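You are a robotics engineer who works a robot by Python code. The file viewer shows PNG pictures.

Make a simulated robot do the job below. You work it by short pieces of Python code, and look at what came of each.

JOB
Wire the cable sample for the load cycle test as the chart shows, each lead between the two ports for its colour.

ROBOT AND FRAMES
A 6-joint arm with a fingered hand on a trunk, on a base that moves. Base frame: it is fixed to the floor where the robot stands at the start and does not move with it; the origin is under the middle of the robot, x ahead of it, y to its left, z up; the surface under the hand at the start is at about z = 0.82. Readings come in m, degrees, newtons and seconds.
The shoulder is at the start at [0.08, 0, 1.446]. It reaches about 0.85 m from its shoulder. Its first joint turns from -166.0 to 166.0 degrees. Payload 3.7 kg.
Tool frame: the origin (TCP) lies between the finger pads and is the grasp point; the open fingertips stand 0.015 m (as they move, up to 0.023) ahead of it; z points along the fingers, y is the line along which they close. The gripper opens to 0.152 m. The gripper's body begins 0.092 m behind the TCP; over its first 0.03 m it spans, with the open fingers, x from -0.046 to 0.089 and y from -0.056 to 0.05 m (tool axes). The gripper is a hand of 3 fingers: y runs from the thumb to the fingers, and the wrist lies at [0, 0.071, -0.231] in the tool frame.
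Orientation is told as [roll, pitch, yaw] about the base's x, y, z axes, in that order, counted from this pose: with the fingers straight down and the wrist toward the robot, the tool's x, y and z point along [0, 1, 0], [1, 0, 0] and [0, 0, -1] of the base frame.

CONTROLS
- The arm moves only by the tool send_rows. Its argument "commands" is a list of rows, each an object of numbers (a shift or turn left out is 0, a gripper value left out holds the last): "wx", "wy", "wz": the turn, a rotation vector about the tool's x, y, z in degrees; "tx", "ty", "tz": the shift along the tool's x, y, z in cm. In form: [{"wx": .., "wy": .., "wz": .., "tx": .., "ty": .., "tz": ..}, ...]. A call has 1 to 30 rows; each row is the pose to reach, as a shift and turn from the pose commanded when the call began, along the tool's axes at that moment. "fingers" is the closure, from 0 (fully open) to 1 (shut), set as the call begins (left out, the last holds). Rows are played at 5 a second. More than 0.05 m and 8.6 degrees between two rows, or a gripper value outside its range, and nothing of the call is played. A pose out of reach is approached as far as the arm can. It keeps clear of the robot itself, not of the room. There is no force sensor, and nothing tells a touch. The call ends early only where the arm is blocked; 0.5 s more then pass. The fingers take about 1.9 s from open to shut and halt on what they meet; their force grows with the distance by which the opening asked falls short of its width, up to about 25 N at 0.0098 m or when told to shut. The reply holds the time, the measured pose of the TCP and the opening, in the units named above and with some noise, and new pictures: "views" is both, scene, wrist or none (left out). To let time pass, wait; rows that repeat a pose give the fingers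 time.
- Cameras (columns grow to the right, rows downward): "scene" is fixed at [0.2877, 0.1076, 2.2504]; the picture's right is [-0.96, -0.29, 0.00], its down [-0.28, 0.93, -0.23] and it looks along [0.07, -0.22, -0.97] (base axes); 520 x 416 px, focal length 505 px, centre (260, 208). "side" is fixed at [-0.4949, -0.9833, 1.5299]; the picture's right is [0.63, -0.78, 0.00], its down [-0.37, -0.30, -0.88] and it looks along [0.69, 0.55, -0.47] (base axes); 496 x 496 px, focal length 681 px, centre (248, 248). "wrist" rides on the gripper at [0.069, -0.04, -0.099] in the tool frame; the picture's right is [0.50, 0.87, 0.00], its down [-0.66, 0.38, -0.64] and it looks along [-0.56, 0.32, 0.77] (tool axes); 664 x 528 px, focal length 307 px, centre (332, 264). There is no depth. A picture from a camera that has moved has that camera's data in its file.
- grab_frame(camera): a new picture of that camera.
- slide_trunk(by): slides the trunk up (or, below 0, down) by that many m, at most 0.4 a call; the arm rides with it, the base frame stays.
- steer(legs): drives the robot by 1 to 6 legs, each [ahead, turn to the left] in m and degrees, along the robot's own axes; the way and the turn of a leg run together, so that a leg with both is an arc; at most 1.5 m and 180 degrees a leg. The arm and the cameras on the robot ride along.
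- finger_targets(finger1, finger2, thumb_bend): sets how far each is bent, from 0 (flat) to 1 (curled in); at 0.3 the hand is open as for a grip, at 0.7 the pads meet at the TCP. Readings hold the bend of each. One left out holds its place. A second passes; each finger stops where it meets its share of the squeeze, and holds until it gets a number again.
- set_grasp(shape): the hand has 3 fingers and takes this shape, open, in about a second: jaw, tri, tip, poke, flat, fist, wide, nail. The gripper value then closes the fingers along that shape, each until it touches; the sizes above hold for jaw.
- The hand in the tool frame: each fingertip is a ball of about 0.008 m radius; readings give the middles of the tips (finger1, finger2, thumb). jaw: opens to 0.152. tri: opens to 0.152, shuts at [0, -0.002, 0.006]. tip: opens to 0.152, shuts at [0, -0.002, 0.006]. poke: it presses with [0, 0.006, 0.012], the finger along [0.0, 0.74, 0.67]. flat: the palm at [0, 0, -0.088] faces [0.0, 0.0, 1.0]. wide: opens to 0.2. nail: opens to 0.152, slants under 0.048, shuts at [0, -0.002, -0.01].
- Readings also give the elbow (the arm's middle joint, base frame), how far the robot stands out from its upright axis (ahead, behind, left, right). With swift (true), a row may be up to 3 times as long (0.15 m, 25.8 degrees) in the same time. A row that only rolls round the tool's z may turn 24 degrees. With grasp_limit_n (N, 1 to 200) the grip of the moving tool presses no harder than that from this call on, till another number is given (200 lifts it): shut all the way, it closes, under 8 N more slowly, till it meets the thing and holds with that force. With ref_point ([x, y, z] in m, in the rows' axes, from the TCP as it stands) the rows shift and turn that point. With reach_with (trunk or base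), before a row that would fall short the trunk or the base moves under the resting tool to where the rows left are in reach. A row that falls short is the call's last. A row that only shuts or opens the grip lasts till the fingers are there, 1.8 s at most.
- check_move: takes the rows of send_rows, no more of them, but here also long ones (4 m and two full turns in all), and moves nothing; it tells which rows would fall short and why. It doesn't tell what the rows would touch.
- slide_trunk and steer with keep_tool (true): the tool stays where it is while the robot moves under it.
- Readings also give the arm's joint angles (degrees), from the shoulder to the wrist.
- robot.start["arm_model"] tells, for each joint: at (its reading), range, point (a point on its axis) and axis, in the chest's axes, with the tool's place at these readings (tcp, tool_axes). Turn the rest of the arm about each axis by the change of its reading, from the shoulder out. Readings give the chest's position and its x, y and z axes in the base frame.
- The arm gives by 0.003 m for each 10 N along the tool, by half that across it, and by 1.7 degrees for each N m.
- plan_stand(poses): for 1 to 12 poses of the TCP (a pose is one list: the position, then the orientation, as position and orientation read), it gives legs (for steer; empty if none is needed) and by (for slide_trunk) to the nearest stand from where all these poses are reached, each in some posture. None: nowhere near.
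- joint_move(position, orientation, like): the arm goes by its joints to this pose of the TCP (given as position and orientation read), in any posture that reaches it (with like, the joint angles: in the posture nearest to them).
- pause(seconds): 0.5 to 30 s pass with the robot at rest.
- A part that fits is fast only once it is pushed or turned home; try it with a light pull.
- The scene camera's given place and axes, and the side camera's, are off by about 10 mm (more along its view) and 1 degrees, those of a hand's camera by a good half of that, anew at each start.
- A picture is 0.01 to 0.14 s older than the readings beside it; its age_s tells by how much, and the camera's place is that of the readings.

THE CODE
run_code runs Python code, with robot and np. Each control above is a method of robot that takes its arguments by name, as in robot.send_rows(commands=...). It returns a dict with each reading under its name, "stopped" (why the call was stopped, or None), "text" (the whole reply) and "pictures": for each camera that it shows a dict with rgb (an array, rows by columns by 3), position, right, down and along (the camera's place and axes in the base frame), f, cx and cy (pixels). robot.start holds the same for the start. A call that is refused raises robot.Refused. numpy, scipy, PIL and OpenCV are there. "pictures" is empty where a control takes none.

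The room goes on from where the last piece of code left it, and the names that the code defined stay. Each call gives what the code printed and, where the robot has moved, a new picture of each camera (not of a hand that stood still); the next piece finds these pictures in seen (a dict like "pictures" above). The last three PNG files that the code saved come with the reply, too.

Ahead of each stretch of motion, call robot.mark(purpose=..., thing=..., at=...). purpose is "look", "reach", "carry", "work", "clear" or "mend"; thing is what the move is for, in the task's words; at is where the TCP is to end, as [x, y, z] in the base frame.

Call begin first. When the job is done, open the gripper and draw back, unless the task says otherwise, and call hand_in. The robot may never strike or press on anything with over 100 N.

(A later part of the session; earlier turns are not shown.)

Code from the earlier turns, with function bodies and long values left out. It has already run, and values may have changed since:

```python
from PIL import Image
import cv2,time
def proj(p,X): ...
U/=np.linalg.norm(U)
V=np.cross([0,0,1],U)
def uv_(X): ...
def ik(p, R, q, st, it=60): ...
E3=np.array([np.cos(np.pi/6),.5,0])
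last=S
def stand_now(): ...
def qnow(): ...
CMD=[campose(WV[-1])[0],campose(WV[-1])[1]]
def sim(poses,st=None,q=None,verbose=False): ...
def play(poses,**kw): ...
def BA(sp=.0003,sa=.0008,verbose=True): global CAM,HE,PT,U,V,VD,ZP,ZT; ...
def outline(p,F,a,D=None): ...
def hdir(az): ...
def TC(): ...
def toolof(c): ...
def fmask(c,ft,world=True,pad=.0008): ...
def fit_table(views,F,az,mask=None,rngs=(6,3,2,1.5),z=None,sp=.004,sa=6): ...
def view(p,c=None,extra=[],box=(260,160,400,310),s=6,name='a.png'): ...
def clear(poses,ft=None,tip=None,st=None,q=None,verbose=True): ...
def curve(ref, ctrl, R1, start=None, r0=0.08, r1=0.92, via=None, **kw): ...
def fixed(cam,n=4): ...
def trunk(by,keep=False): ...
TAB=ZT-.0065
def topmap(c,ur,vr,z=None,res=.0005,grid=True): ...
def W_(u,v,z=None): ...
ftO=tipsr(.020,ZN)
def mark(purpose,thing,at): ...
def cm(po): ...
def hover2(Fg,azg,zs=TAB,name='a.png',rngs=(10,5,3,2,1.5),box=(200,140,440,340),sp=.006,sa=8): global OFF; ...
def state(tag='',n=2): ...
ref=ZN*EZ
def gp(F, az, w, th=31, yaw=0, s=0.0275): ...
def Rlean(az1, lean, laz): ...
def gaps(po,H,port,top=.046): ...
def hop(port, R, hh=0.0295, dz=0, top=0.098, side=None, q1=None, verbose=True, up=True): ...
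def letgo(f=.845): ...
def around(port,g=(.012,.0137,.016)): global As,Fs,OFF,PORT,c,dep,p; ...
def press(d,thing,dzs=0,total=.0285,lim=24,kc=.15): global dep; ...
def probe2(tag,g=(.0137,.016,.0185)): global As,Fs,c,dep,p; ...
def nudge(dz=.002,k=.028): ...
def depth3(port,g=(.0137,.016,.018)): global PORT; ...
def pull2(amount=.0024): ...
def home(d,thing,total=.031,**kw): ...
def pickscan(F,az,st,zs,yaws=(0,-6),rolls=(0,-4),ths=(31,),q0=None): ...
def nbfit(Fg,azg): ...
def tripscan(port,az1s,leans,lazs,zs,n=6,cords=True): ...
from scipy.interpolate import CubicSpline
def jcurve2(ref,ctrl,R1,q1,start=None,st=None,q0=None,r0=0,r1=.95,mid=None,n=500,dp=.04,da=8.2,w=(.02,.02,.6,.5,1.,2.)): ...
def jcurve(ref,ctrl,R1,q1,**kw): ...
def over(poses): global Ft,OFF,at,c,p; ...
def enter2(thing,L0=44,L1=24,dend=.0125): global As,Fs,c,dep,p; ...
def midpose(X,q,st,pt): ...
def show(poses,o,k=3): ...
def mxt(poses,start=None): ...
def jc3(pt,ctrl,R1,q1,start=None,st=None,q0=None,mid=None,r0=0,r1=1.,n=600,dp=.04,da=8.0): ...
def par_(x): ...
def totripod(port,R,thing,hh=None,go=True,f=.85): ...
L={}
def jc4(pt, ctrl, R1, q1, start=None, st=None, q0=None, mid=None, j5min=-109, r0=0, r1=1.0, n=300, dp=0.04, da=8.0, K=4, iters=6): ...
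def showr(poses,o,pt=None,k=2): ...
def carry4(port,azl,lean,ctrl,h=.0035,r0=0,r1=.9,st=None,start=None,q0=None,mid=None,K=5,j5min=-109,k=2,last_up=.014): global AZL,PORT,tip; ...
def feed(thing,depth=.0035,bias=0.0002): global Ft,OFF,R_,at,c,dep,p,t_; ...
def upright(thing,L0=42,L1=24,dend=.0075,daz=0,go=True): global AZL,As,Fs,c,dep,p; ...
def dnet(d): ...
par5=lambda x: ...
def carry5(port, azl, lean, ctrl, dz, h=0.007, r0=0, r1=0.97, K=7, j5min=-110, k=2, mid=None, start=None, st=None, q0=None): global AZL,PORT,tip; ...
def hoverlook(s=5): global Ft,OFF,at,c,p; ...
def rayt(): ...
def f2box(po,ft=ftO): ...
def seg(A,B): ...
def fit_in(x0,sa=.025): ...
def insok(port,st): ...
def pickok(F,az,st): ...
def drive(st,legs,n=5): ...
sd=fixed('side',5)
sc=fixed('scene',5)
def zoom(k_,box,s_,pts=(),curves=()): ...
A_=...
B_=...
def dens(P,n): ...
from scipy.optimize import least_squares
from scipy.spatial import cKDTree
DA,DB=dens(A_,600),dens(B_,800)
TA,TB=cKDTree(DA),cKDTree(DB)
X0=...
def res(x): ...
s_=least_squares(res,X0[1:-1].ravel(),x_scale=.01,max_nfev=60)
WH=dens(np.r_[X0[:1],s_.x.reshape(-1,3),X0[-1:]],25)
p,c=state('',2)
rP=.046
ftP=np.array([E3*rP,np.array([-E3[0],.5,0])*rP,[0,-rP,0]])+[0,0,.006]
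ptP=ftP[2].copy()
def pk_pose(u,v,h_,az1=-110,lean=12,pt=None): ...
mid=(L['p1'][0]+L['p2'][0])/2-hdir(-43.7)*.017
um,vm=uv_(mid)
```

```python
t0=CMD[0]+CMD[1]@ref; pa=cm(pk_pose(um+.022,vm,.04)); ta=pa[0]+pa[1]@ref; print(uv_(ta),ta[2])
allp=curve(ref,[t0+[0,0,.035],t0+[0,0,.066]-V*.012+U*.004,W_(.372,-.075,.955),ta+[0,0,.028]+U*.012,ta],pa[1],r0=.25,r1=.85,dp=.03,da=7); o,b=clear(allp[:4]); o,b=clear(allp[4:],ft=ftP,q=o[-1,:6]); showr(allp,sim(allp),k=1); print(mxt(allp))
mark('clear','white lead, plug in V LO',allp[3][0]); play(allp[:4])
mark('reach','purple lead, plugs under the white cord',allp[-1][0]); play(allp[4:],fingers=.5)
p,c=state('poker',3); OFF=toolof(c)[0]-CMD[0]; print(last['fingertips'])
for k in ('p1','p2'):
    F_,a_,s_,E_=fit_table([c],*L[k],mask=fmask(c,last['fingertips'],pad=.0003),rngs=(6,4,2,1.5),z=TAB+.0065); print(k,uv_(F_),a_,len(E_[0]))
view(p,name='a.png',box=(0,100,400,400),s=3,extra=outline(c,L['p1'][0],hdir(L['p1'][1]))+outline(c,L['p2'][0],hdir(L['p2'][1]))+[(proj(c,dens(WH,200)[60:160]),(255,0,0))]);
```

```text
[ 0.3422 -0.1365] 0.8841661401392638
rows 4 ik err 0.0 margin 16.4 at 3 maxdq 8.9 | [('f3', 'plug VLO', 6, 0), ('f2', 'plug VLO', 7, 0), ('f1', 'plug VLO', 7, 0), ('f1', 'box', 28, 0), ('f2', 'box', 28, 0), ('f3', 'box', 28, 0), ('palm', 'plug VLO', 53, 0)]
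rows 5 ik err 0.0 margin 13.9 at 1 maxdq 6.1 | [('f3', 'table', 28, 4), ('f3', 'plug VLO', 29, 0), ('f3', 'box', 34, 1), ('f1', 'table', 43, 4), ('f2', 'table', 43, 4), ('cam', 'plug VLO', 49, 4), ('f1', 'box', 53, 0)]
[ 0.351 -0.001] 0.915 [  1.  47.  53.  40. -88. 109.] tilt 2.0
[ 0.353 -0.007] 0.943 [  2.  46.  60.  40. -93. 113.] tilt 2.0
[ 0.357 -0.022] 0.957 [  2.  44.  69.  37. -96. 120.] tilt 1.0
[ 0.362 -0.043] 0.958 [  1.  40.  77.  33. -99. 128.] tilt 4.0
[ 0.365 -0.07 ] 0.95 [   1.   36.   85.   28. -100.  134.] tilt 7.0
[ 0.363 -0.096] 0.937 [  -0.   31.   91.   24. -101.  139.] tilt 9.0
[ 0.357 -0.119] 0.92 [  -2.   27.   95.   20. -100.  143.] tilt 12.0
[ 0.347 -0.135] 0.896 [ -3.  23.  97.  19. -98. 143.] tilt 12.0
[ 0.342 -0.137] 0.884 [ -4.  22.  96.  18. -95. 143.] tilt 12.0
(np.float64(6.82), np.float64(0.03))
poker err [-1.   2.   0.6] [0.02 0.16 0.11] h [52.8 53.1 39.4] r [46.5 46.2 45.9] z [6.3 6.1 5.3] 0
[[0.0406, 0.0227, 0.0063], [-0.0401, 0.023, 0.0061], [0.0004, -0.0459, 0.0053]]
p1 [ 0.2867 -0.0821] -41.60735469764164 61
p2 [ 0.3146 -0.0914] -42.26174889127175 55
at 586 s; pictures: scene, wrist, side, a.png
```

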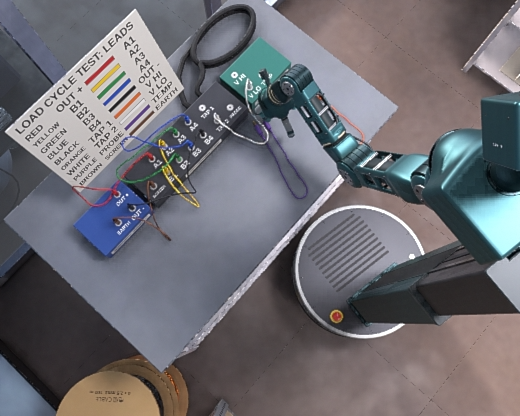

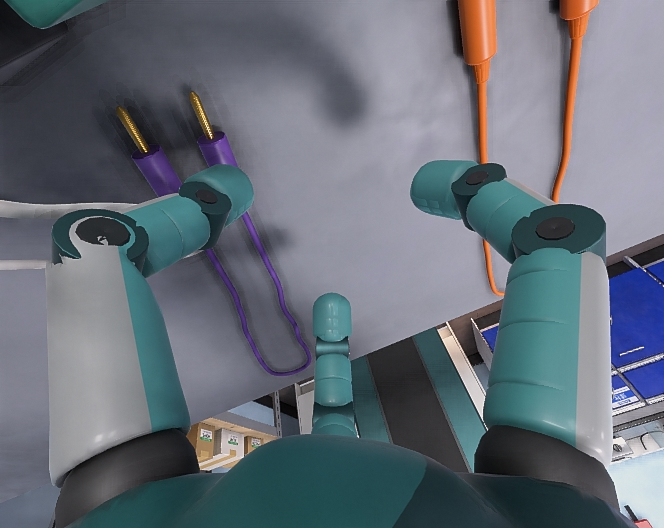

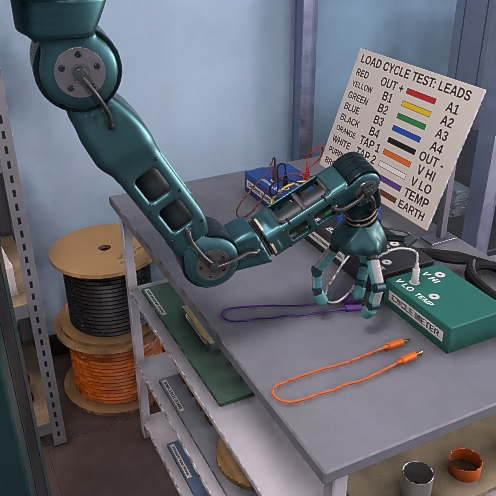

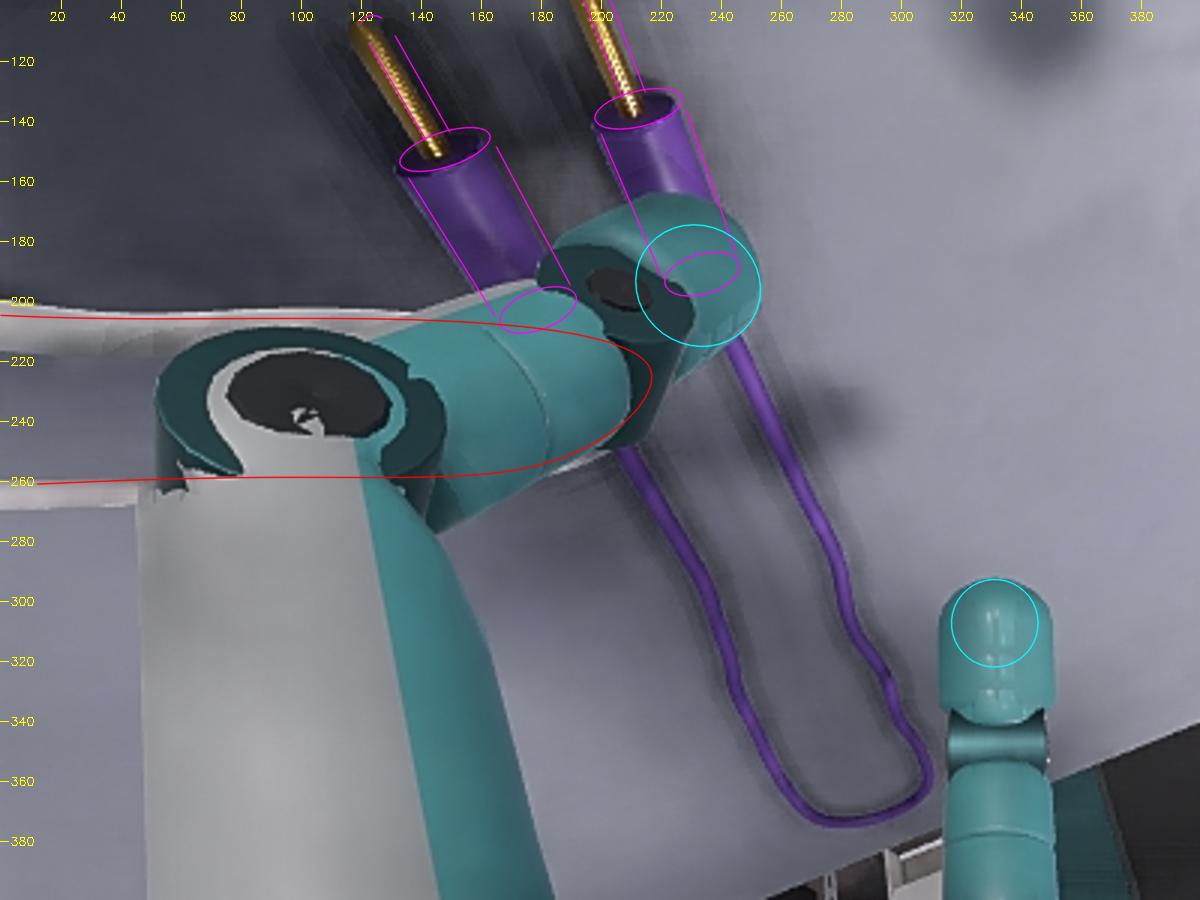

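```python
mid=(W_(.2867,-.0821,ZT)+W_(.3146,-.0914,ZT))/2-hdir(-42)*.022; um,vm=uv_(mid); print(um,vm)
way=[(.305,-.098,.031,9),(.283,-.093,.027,5),(.255,-.09,.027,4),(.227,-.088,.027,4),(.20,-.086,.027,4),(.178,-.085,.027,4),(.168,-.085,.027,4),(.185,-.088,.027,4),(.215,-.094,.027,5),(.247,-.10,.027,7),(.277,-.105,.027,10),(um,vm,.026,12)]
poses=[cm(pk_pose(u,v,h_,lean=l_)) for u,v,h_,l_ in way]; o,b=clear([(P[0]+OFF,P[1]) for P in poses],ft=ftP); print(mxt(poses))
assert o[:,7].min()>3
mark('work','white cord, pushed off the purple plugs',poses[6][0]); play(poses)
p,c=state('pushed',3); OFF=toolof(c)[0]-CMD[0]
sd=fixed('side',3); sc=fixed('scene',3); Image.fromarray(np.hstack([zoom(sc,(190,90,290,190),8),zoom(sd,(295,215,405,315),8)])).save('a.png')
```

```text
0.2939188047943174 -0.1076949519241032
rows 12 ik err 0.0 margin 13.7 at 6 maxdq 4.7 | [('f3', 'table', 16, 11), ('f1', 'table', 22, 2), ('f2', 'table', 22, 2), ('f3', 'box', 28, 5), ('cam', 'plug VLO', 39, 11), ('cam', 'plug TAP2', 39, 6), ('f3', 'plug B4', 52, 6)]
(np.float64(4.0), np.float64(0.032))
pushed err [1.2 0.1 2.4] [-0.07 -0.03 -0.13] h [41.8 42.  28.5] r [46.5 46.2 45.9] z [6.3 6.1 5.3] 0
at 589 s; pictures: scene, wrist, side, a.png
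```

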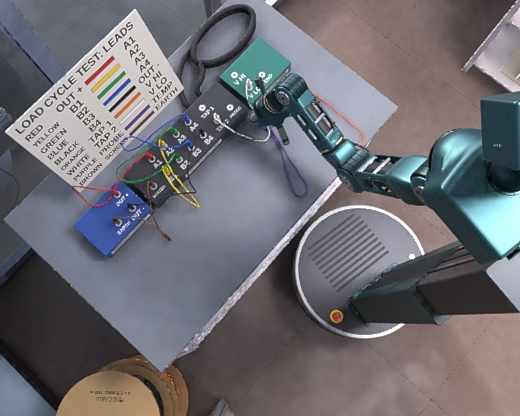

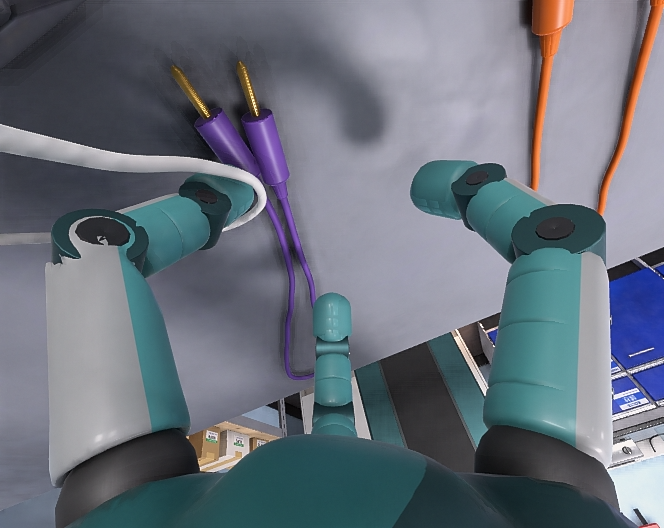

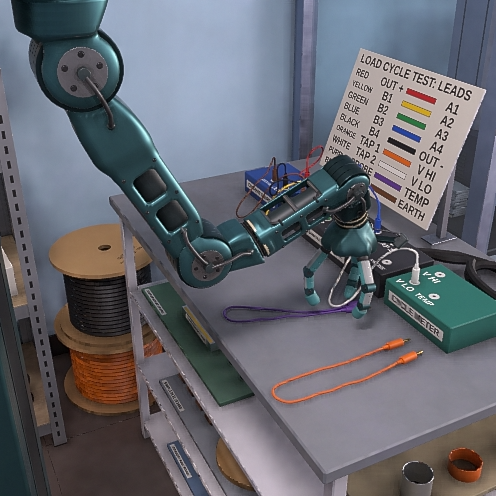

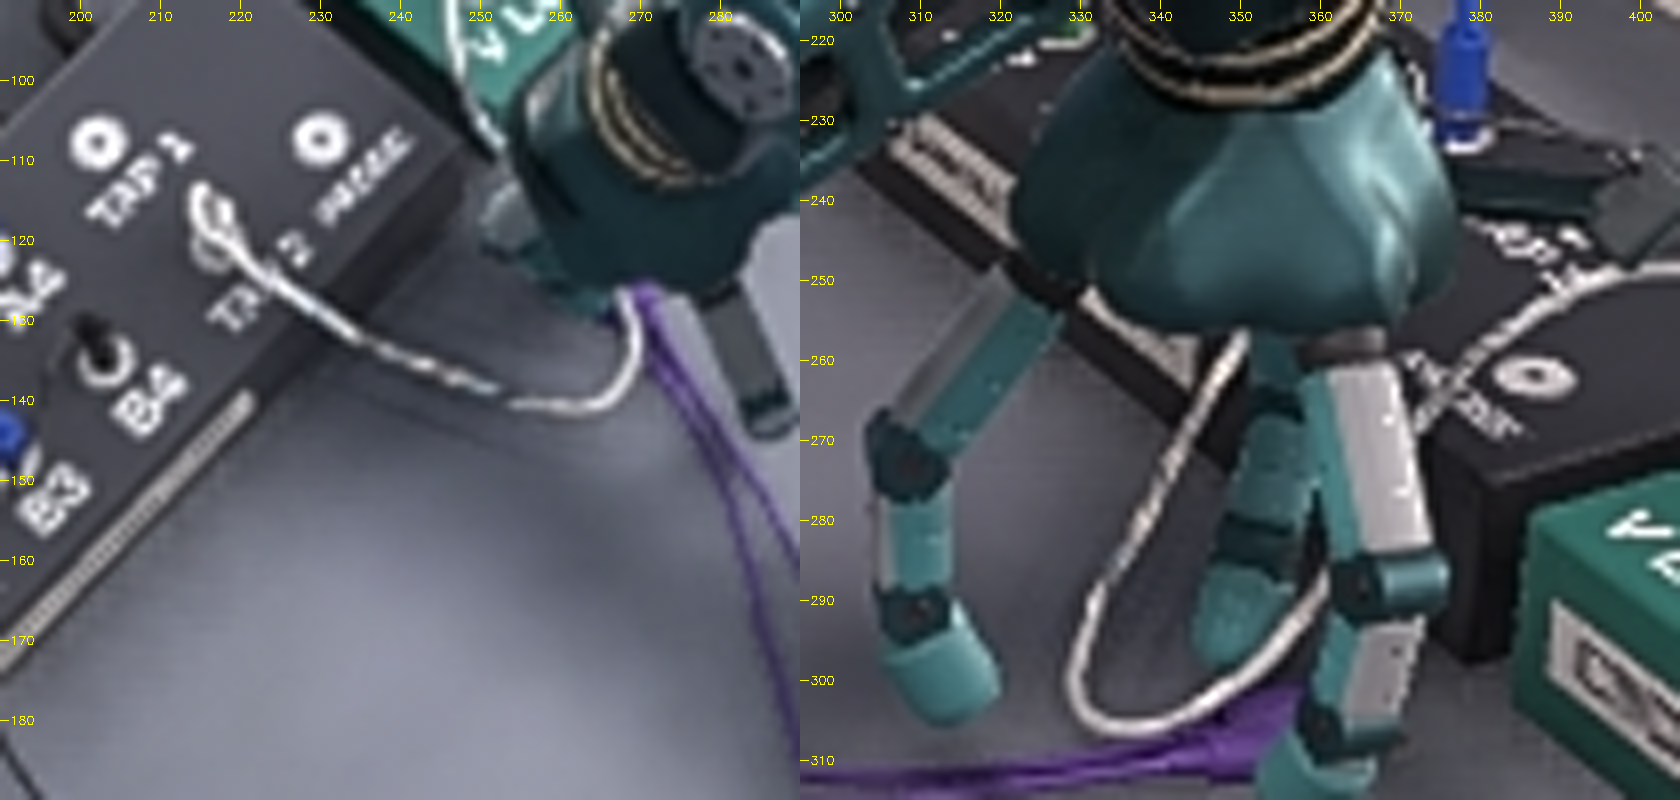

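```python
way=[(um-.006,vm-.004,.036,12),(um-.004,vm-.010,.054,12),(um+.018,vm-.010,.058,12),(um+.04,vm+.005,.048,12)]
poses=[cm(pk_pose(u,v,h_,lean=l_)) for u,v,h_,l_ in way]; o,b=clear([(P[0]+OFF,P[1]) for P in poses],ft=ftP)
mark('mend','purple lead, plugs under the white cord',poses[-1][0]); play(poses)
p,c=state('out',3); OFF=toolof(c)[0]-CMD[0]
for k,g_ in (('p1',(.299,-.087,-18)),('p2',(.318,-.092,-33))):
    F_,a_,s_,E_=fit_table([c],W_(g_[0],g_[1],ZT),g_[2],mask=fmask(c,last['fingertips'],pad=.0003),rngs=(14,10,6,4,2,1.5),z=TAB+.0065,sp=.006,sa=10); L[k]=(F_,a_); print(k,uv_(F_),a_,len(E_[0]))
view(p,name='a.png',box=(0,60,400,400),s=3,extra=outline(c,L['p1'][0],hdir(L['p1'][1]))+outline(c,L['p2'][0],hdir(L['p2'][1]))+[(proj(c,dens(WH,200)[60:160]),(255,0,0))]);
```

```text
rows 4 ik err 0.0 margin 14.5 at 2 maxdq 5.9 | [('f3', 'table', 26, 0), ('f1', 'table', 41, 0), ('f2', 'table', 41, 0), ('f3', 'box', 45, 3), ('cam', 'plug VLO', 50, 0), ('f3', 'plug VLO', 69, 3), ('cam', 'box', 77, 0)]
out err [0.7 0.5 0.9] [-0.12  0.08 -0.07] h [60.6 60.8 47.2] r [46.5 46.2 45.9] z [6.3 6.1 5.3] 0
p1 [ 0.3038 -0.0845] -39.42824051116751 56
p2 [ 0.3163 -0.0913] -37.70126314512223 50
at 590 s; pictures: scene, wrist, side, a.png
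```

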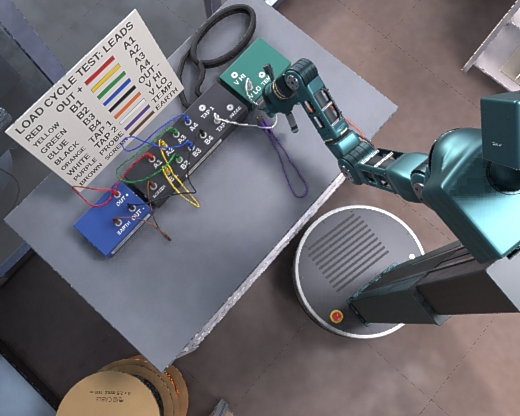

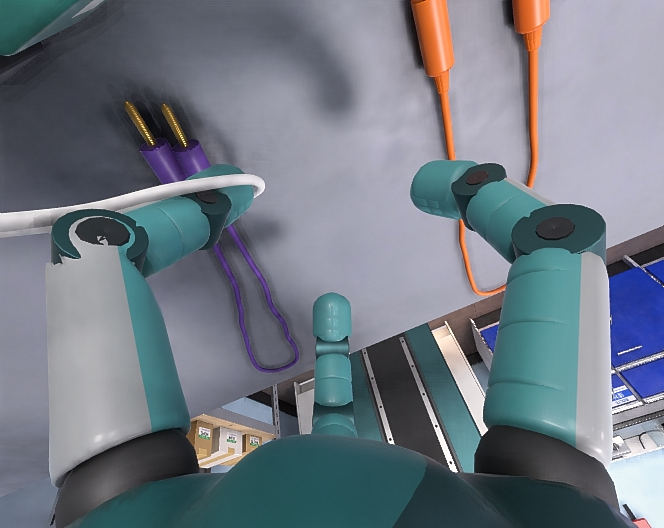

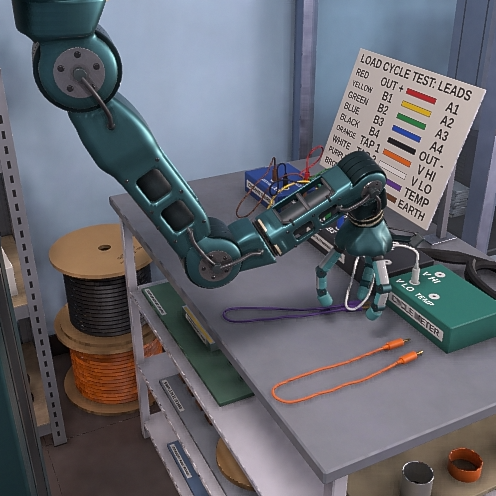

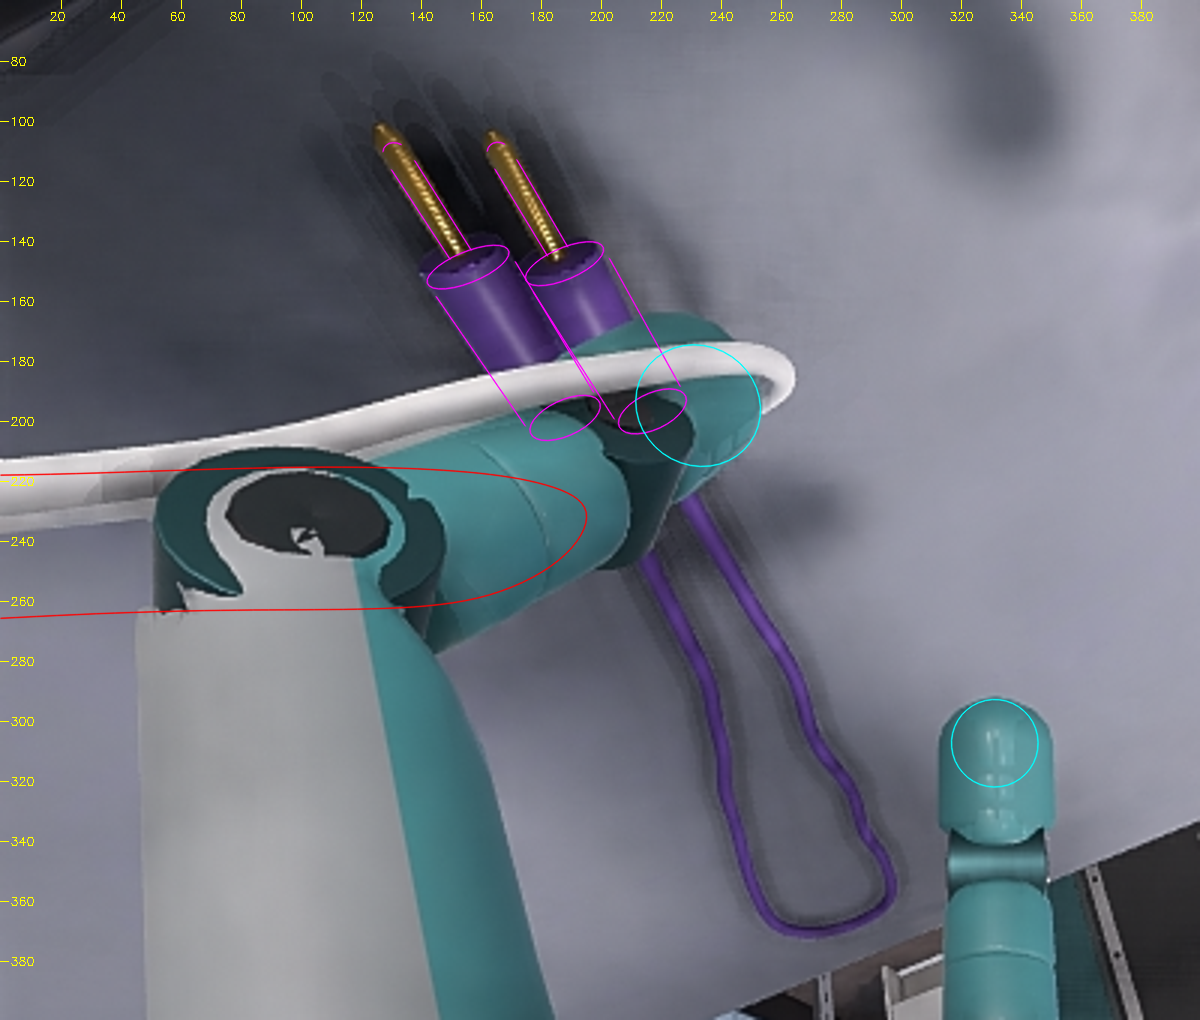

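```python
def ontable(c,px,z=TAB+.002):
    d=np.array(c['along'])+np.array(c['right'])*(px[0]-c['cx'])/c['f']+np.array(c['down'])*(px[1]-c['cy'])/c['f']; X=np.array(c['position']); X=X+d*(z-X[2])/d[2]
    s=least_squares(lambda x:proj(c,np.array([[x[0],x[1],z]]))[0]-px,X[:2],x_scale=.001); return np.r_[s.x,z]
print({k:type(v).__name__ for k,v in c.items()})
for nm,PX in (('p1',[(216,245),(234,283),(241,310),(250,352),(272,371)]),('p2',[(229,227),(250,261),(268,295),(285,325),(297,350)])): print(nm,[uv_(ontable(c,np.array(x,float))).round(3).tolist() for x in PX])
```

```text
{'position': 'ndarray', 'right': 'ndarray', 'down': 'ndarray', 'along': 'ndarray', 'f': 'float', 'cx': 'float', 'cy': 'float', 'age_s': 'float', 'rgb': 'ndarray', 'sd': 'tuple', 'r': 'dict', 'tag': 'str', 'used': 'list', 'd': 'ndarray'}
p1 [[0.283, -0.149], [0.269, -0.185], [0.253, -0.214], [0.218, -0.274], [0.21, -0.324]]
p2 [[0.299, -0.142], [0.291, -0.173], [0.28, -0.212], [0.268, -0.257], [0.253, -0.304]]
at 590 s; pictures: none, as the robot has not moved
```

```python
way=[(.315,-.098,.044,12),(.288,-.094,.042,11),(.268,-.095,.05,10),(.262,-.108,.07,10),(.264,-.138,.072,11),(.269,-.168,.06,12),(.274,-.19,.04,12),(.2745,-.195,.024,12)]
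poses=[cm(pk_pose(u,v,h_,lean=l_)) for u,v,h_,l_ in way]; o,b=clear([(P[0]+OFF,P[1]) for P in poses],ft=ftP); assert o[:,7].min()>3
mark('mend','purple lead, cords to be parted',poses[-1][0]); play(poses)
p,c=state('gap',3); OFF=toolof(c)[0]-CMD[0]
for k in ('p1','p2'):
    F_,a_,s_,E_=fit_table([c],*L[k],mask=fmask(c,last['fingertips'],pad=.0003),rngs=(14,10,6,4,2,1.5),z=TAB+.0065,sp=.006,sa=10); print(k,uv_(F_),a_,len(E_[0]))
def wmap(c,ur,vr,res=.0002,z=TAB+.002,marks=()):
    im=topmap(c,ur,vr,z,res)
    for u,v in marks: cv2.circle(im,(int((u-ur[0])/res),int((vr[1]-v)/res)),5,(255,0,0),-1)
    return im
sd=fixed('side',3); Image.fromarray(np.hstack([wmap(k_,(.2,.38),(-.26,-.05),res=.00025,marks=[(.2745,-.195)]) for k_ in (c,sd)])).save('a.png')
```

```text
rows 8 ik err 0.0 margin 11.5 at 5 maxdq 6.7 | [('f3', 'table', 14, 7), ('f1', 'table', 29, 7), ('f2', 'table', 29, 7), ('f3', 'box', 38, 1), ('cam', 'plug VLO', 47, 1), ('f3', 'plug TAP2', 70, 2), ('f3', 'plug VLO', 73, 0)]
gap err [0.9 1.  2.3] [-0.06  0.03  0.01] h [39.5 39.7 26.1] r [46.5 46.2 45.9] z [6.3 6.1 5.3] 0
p1 [ 0.3038 -0.0845] -39.42824051116751 0
p2 [ 0.3163 -0.0913] -37.70126314512223 0
at 592 s; pictures: scene, wrist, side, a.png
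```

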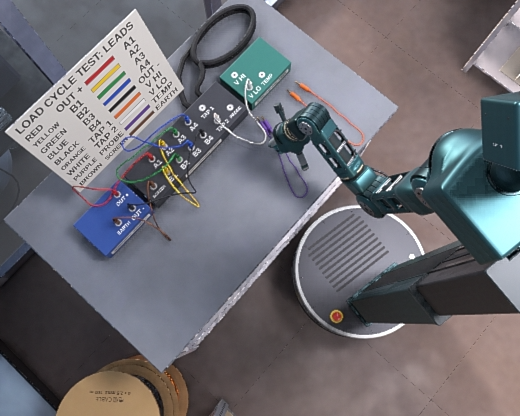

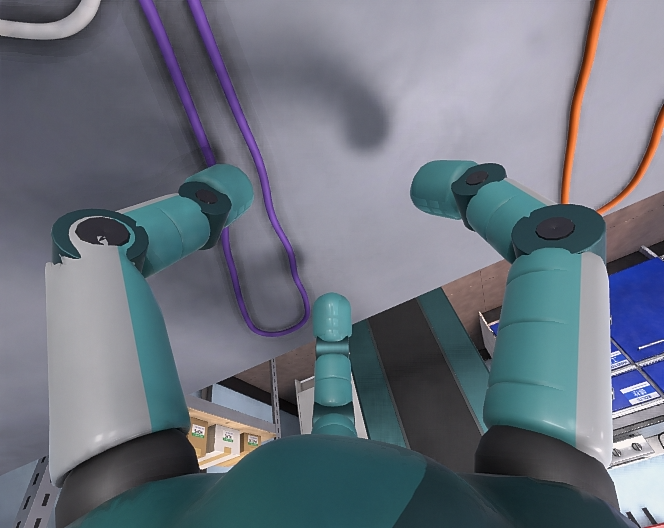

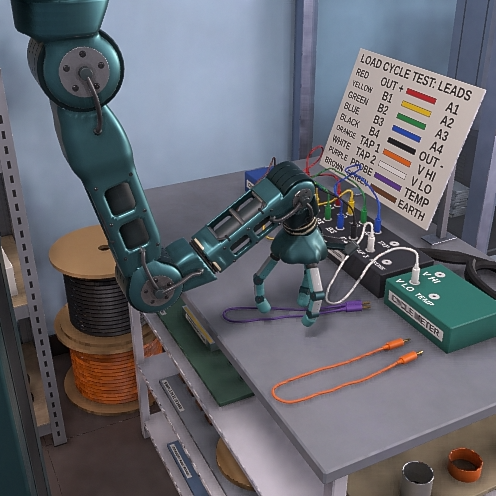

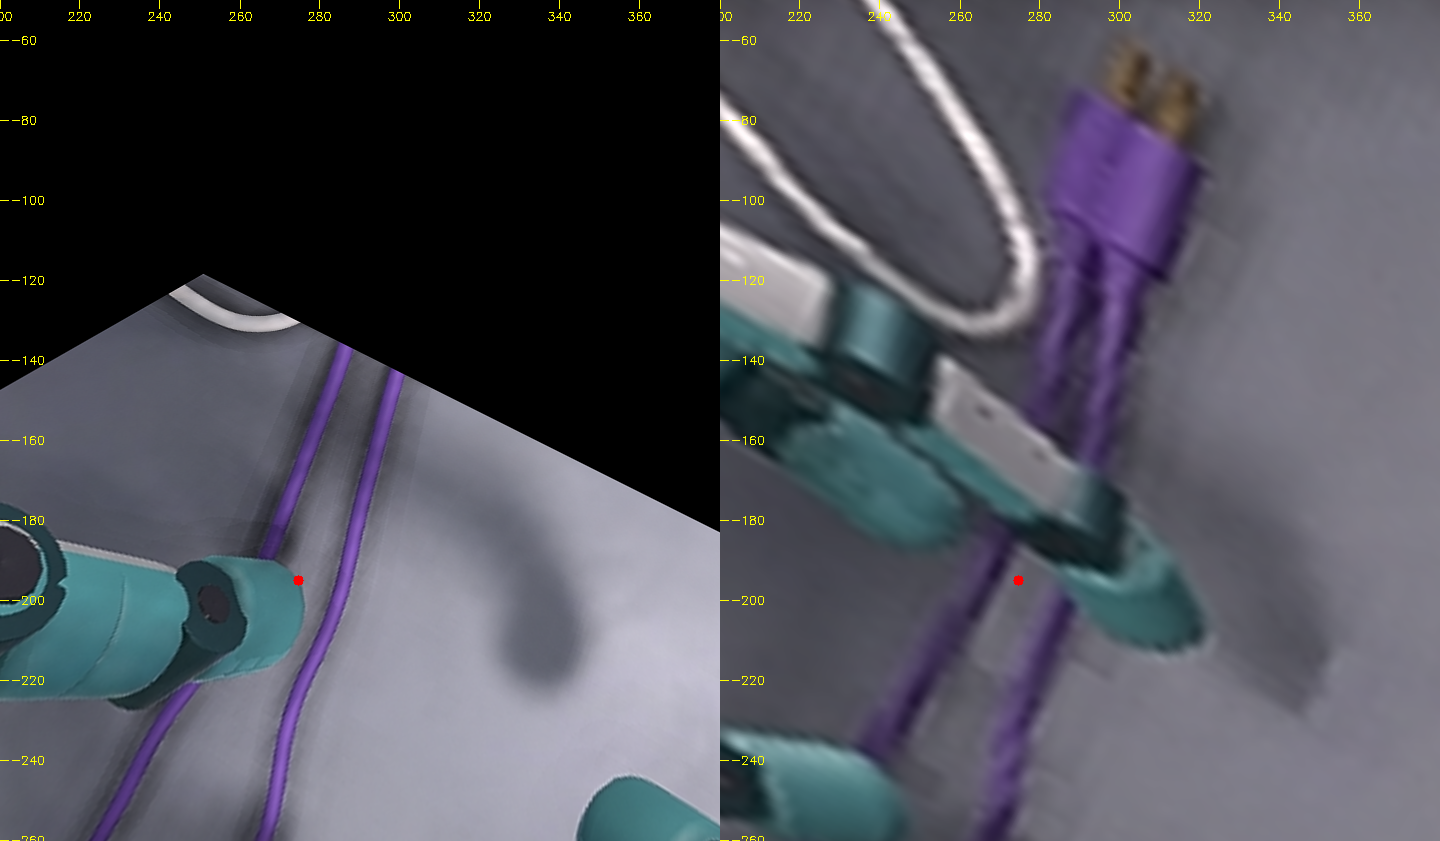

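```python
way=[(.2755,-.192,.014),(.278,-.186,.009),(.286,-.166,.009),(.295,-.149,.009),(.312,-.144,.009),(.335,-.142,.009),(.352,-.142,.009),(.359,-.142,.009)]
poses=[cm(pk_pose(u,v,h_,lean=12)) for u,v,h_ in way]; o,b=clear([(P[0]+OFF,P[1]) for P in poses],ft=ftP); assert o[:,7].min()>3
mark('mend','purple lead, right plug swept clear',poses[-1][0]); play(poses)
p,c=state('swept',3)
sd=fixed('side',3); Image.fromarray(np.hstack([wmap(k_,(.2,.44),(-.26,-.05),res=.0003) for k_ in (c,sd)])).save('a.png')
```

```text
rows 8 ik err 0.0 margin 19.3 at 0 maxdq 4.3 | [('f3', 'table', -1, 1), ('f1', 'table', 14, 1), ('f2', 'table', 14, 1), ('cam', 'box', 58, 5), ('cam', 'plug VLO', 59, 4), ('f3', 'box', 69, 5), ('palm', 'table', 89, 1)]
swept err [2.1 0.1 4.1] [-0.12 -0.46 -0.04] h [24.8 24.7 10.7] r [46.5 46.2 46.9] z [6.3 6.1 6.3] 0
at 595 s; pictures: scene, wrist, side, a.png
```

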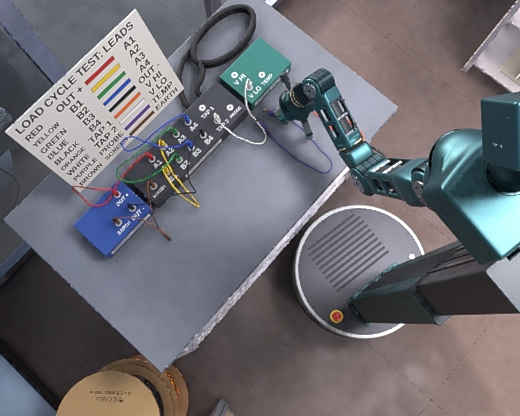

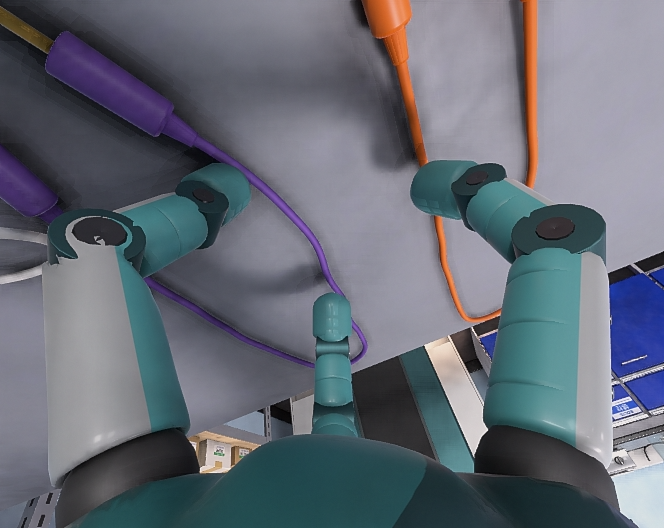

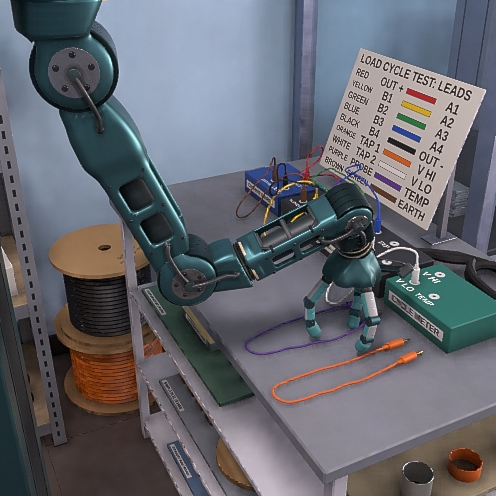

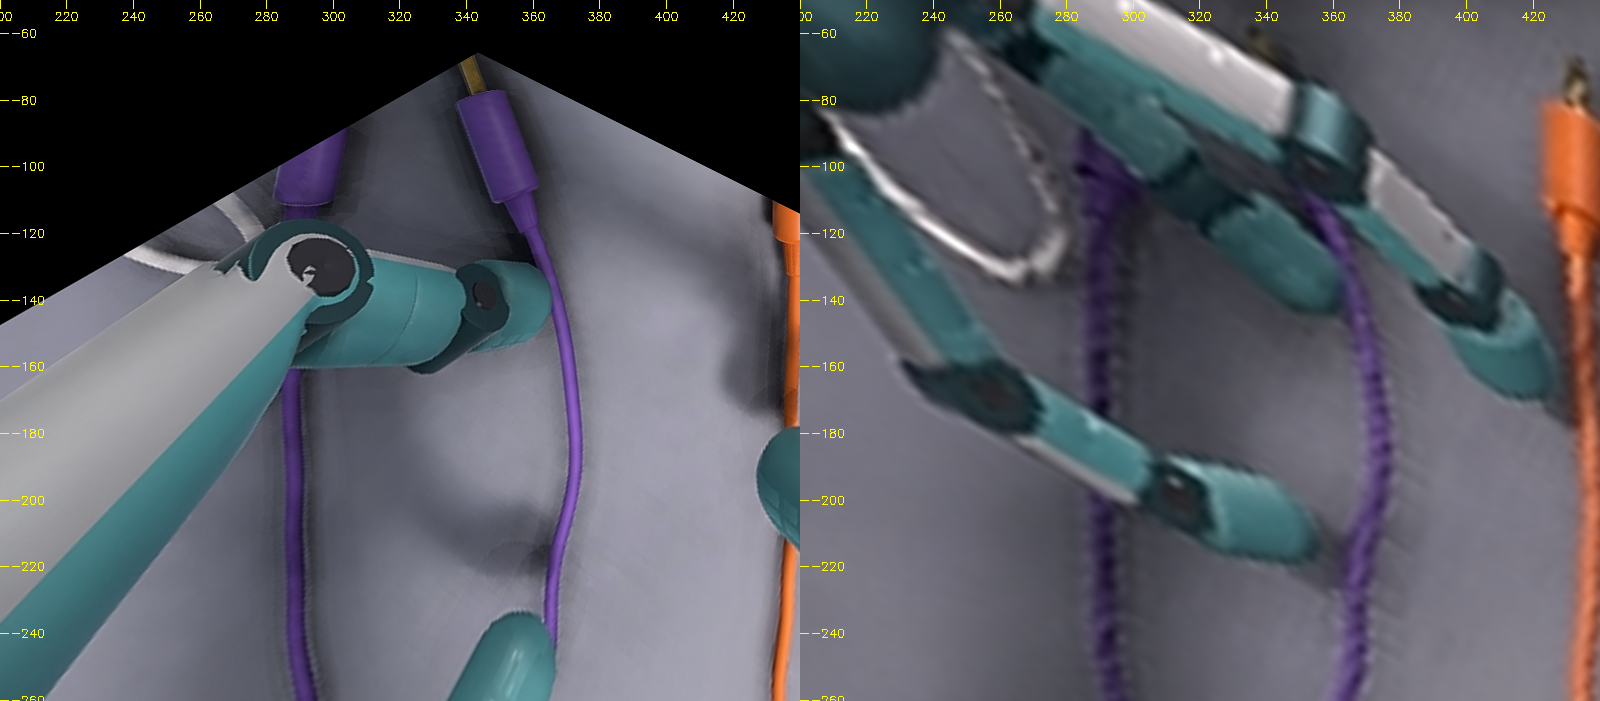

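```python
OFF=np.array([.001,.0007,.002])
way=[(.374,-.146,.0105),(.386,-.150,.0105),(.376,-.152,.017),(.35,-.155,.026),(.32,-.158,.028),(.292,-.161,.026),(.274,-.163,.018),(.272,-.163,.011),(.287,-.163,.0105),(.308,-.164,.0105),(.326,-.166,.0105),(.336,-.168,.0105),(.329,-.17,.024),(.325,-.17,.045)]
poses=[cm(pk_pose(u,v,h_,lean=12)) for u,v,h_ in way]; o,b=clear([(P[0]+OFF,P[1]) for P in poses],ft=ftP); assert o[:,7].min()>3
mark('mend','purple lead, left plug swept clear of the white cord',poses[-3][0]); play(poses)
p,c=state('swept',3)
sd=fixed('side',3); sc=fixed('scene',3); Image.fromarray(np.hstack([wmap(k_,(.22,.5),(-.26,-.03),res=.0004,z=ZT) for k_ in (c,sd,sc)])).save('a.png')
```

```text
rows 14 ik err 0.0 margin 12.3 at 13 maxdq 4.6 | [('f3', 'table', 0, 0), ('f1', 'table', 15, 0), ('f2', 'table', 15, 0), ('cam', 'box', 61, 0), ('f3', 'box', 73, 0), ('cam', 'plug VLO', 76, 8), ('palm', 'table', 90, 0)]
swept err [0.3 0.9 2.1] [-0.1  -0.13  0.07] h [59.1 59.2 44.5] r [46.5 46.2 46.8] z [6.3 6.1 6.5] 0
at 598 s; pictures: scene, wrist, side
```

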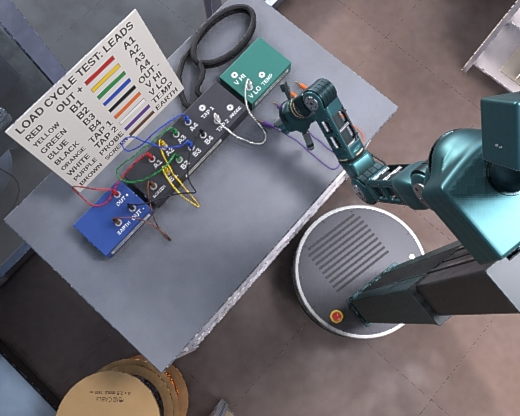

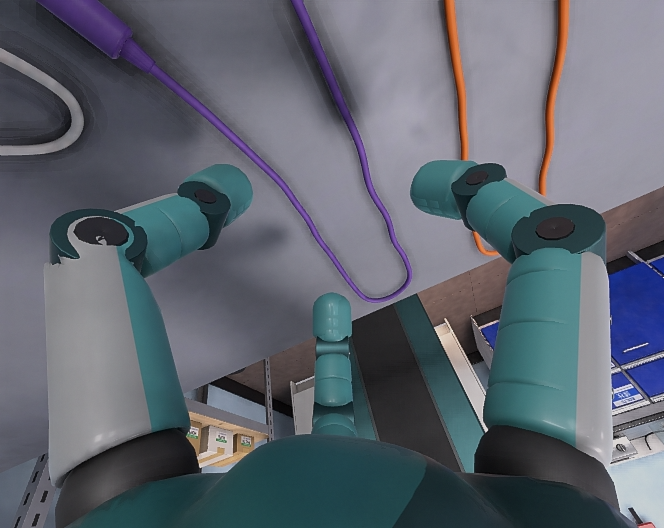

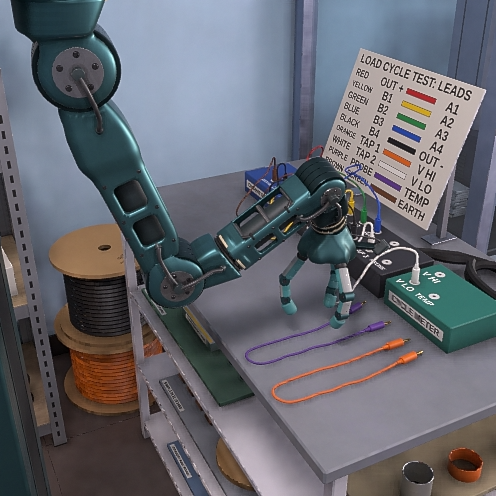

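```python
Image.fromarray(np.hstack([wmap(k_,(.22,.5),(-.22,-.03),res=.00045,z=ZT) for k_ in (c,sd,sc)])).save('a.png')
```

```text
at 598 s; pictures: a.png
```

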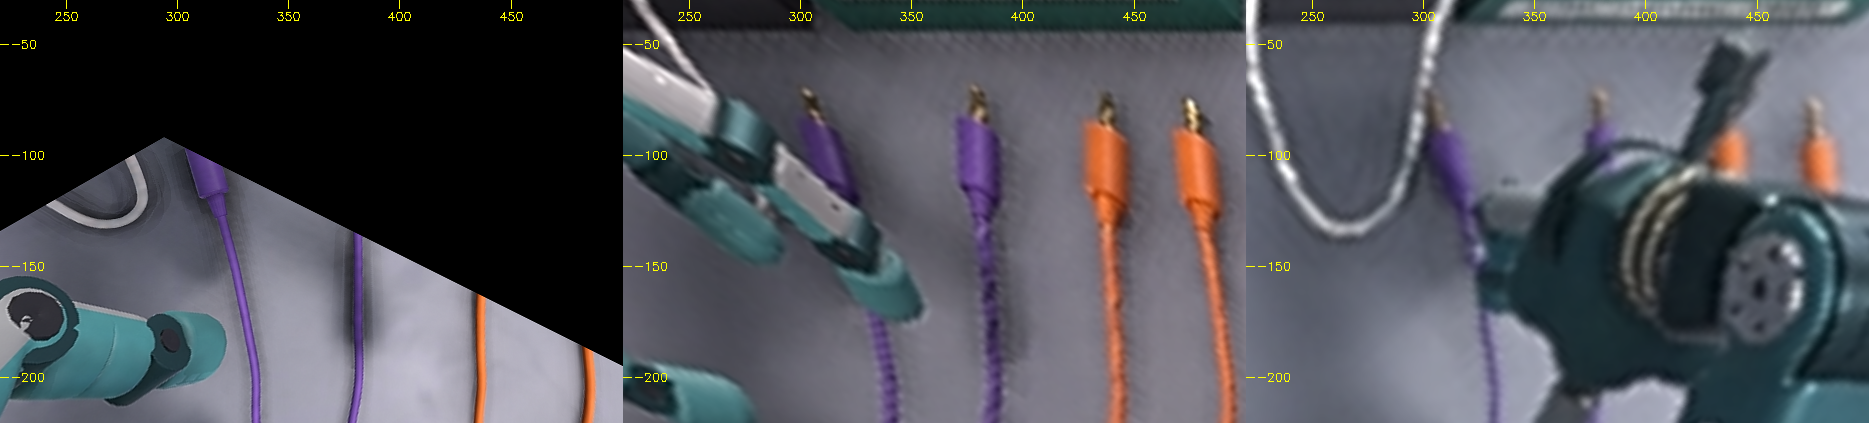

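```python
Fg=W_(.309,-.088,ZT); azg=-8.5; OFF=np.array([.0008,.001,.002])
pickscan(Fg,azg,stand_now(),(1.30,1.328,1.36),yaws=(0,),rolls=(0,),q0=np.array([0,20,90,10,-95,0.]))
g=cm(gp(Fg,azg,(33,-3,-3,3))); t0=CMD[0]+CMD[1]@ref; t1=g[0]+g[1]@ref; q1=ik(*g,np.array([0,20,90,10,-95,0.]),stand_now())[0]; print(uv_(t0),t0[2],q1)
poses=jc4(ref,[W_(.36,-.178,.89),W_(.348,-.14,.878),t1],g[1],q1,r0=0,r1=.9,da=8.0,K=7,iters=12,j5min=-110)
o,b=clear(poses,ft=ftO); print(mxt(poses)); showr(poses,o)
assert o[:,7].min()>2.5 and mxt(poses)[0]<8.55
mark('reach','purple lead, first plug',poses[-1][0]); play(poses,fingers=.848)
F,az,p,c=hover2(Fg,azg,rngs=(12,8,5,3,2,1.5)); print(qnow())
```

```text
0 0 31 ['90/0', '85/3', '79/9'] [   2.   18.   79.   34. -106.   28.]
[ 0.3494 -0.205 ] 0.8890043786142034 [   1.742    17.3872   91.4717   33.7505 -114.3419   34.0081]
rows 16 ik err 0.0 margin -1.3 at 14 maxdq 8.6 | [('f3', 'table', 18, 15), ('f2', 'table', 21, 15), ('f1', 'box', 28, 15), ('f1', 'table', 37, 15), ('f2', 'box', 62, 15), ('f1', 'plug VLO', 70, 15), ('f3', 'box', 74, 15)]
(np.float64(7.6), np.float64(0.015))
[ 0.35  -0.202] 0.889 [  -1.   12.  112.   20. -103.  140.] tilt 12.0
[ 0.353 -0.192] 0.889 [  -2.   13.  110.   22. -106.  126.] tilt 14.0
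[ 0.353 -0.18 ] 0.887 [  -3.   14.  109.   24. -108.  113.] tilt 16.0
[ 0.351 -0.168] 0.884 [  -3.   13.  108.   26. -110.   98.] tilt 19.0
[ 0.348 -0.155] 0.88 [  -1.   12.  108.   29. -110.   83.] tilt 22.0
[ 0.342 -0.142] 0.875 [   0.   11.  106.   31. -110.   66.] tilt 27.0
[ 0.335 -0.129] 0.869 [   2.   11.  103.   33. -110.   49.] tilt 32.0
[ 0.327 -0.119] 0.863 [   3.   16.   95.   34. -116.   35.] tilt 31.0
Traceback (most recent call last):
  File "code364", line 6, in <module>
    assert o[:,7].min()>2.5 and mxt(poses)[0]<8.55
           ^^^^^^^^^^^^^^^^^^^^^^^^^^^^^^^^^^^^^^^
AssertionError
at 598 s; pictures: none, as the robot has not moved
```

```python
st=stand_now(); dz=.058; st2=st[:3]+(st[3]+dz,); q1=ik(*g,np.array([0,20,90,10,-95,0.]),st2)[0]
poses=jc4(ref,[W_(.36,-.178,.89),W_(.348,-.14,.878),t1],g[1],q1,r0=0,r1=.97,da=8.0,K=9,iters=12,j5min=-110,st=st2)
o,b=clear(poses,ft=ftO,st=st2); print(mxt(poses),q1.round())
assert o[:,7].min()>2.5 and mxt(poses)[0]<8.55
mark('reach','purple lead, first plug',poses[-1][0]); trunk(dz,keep=True); play(poses,fingers=.848)
F,az,p,c=hover2(Fg,azg,rngs=(12,8,5,3,2,1.5)); print(qnow(),stand_now())
```

```text
rows 15 ik err 0.0 margin 10.2 at 13 maxdq 9.1 | [('f3', 'table', 18, 14), ('f2', 'table', 21, 14), ('f1', 'box', 28, 14), ('f1', 'table', 37, 14), ('f2', 'box', 62, 14), ('f1', 'plug VLO', 70, 14), ('f3', 'box', 74, 14)]
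(np.float64(7.85), np.float64(0.01)) [   2.   16.   80.   31. -104.   27.]
hover err [-0.3 -0.   0.8] [ 0.19 -0.    0.04] h [46.7 32.1 30. ] r [20.1 19.3 20.6] z [-9.8 -9.6 -9.5] 2
plug [ 0.4606 -0.4602  0.8268] [ 0.3084 -0.0891] -8.0 n 58 good 55 moved [-0.8  1.   0. ]
[   2.    16.9   79.9   31.6 -104.1   27.4] (-0.0286, -0.212, -35.8, 1.3874)
at 603 s; pictures: scene, wrist, side, a.png
```

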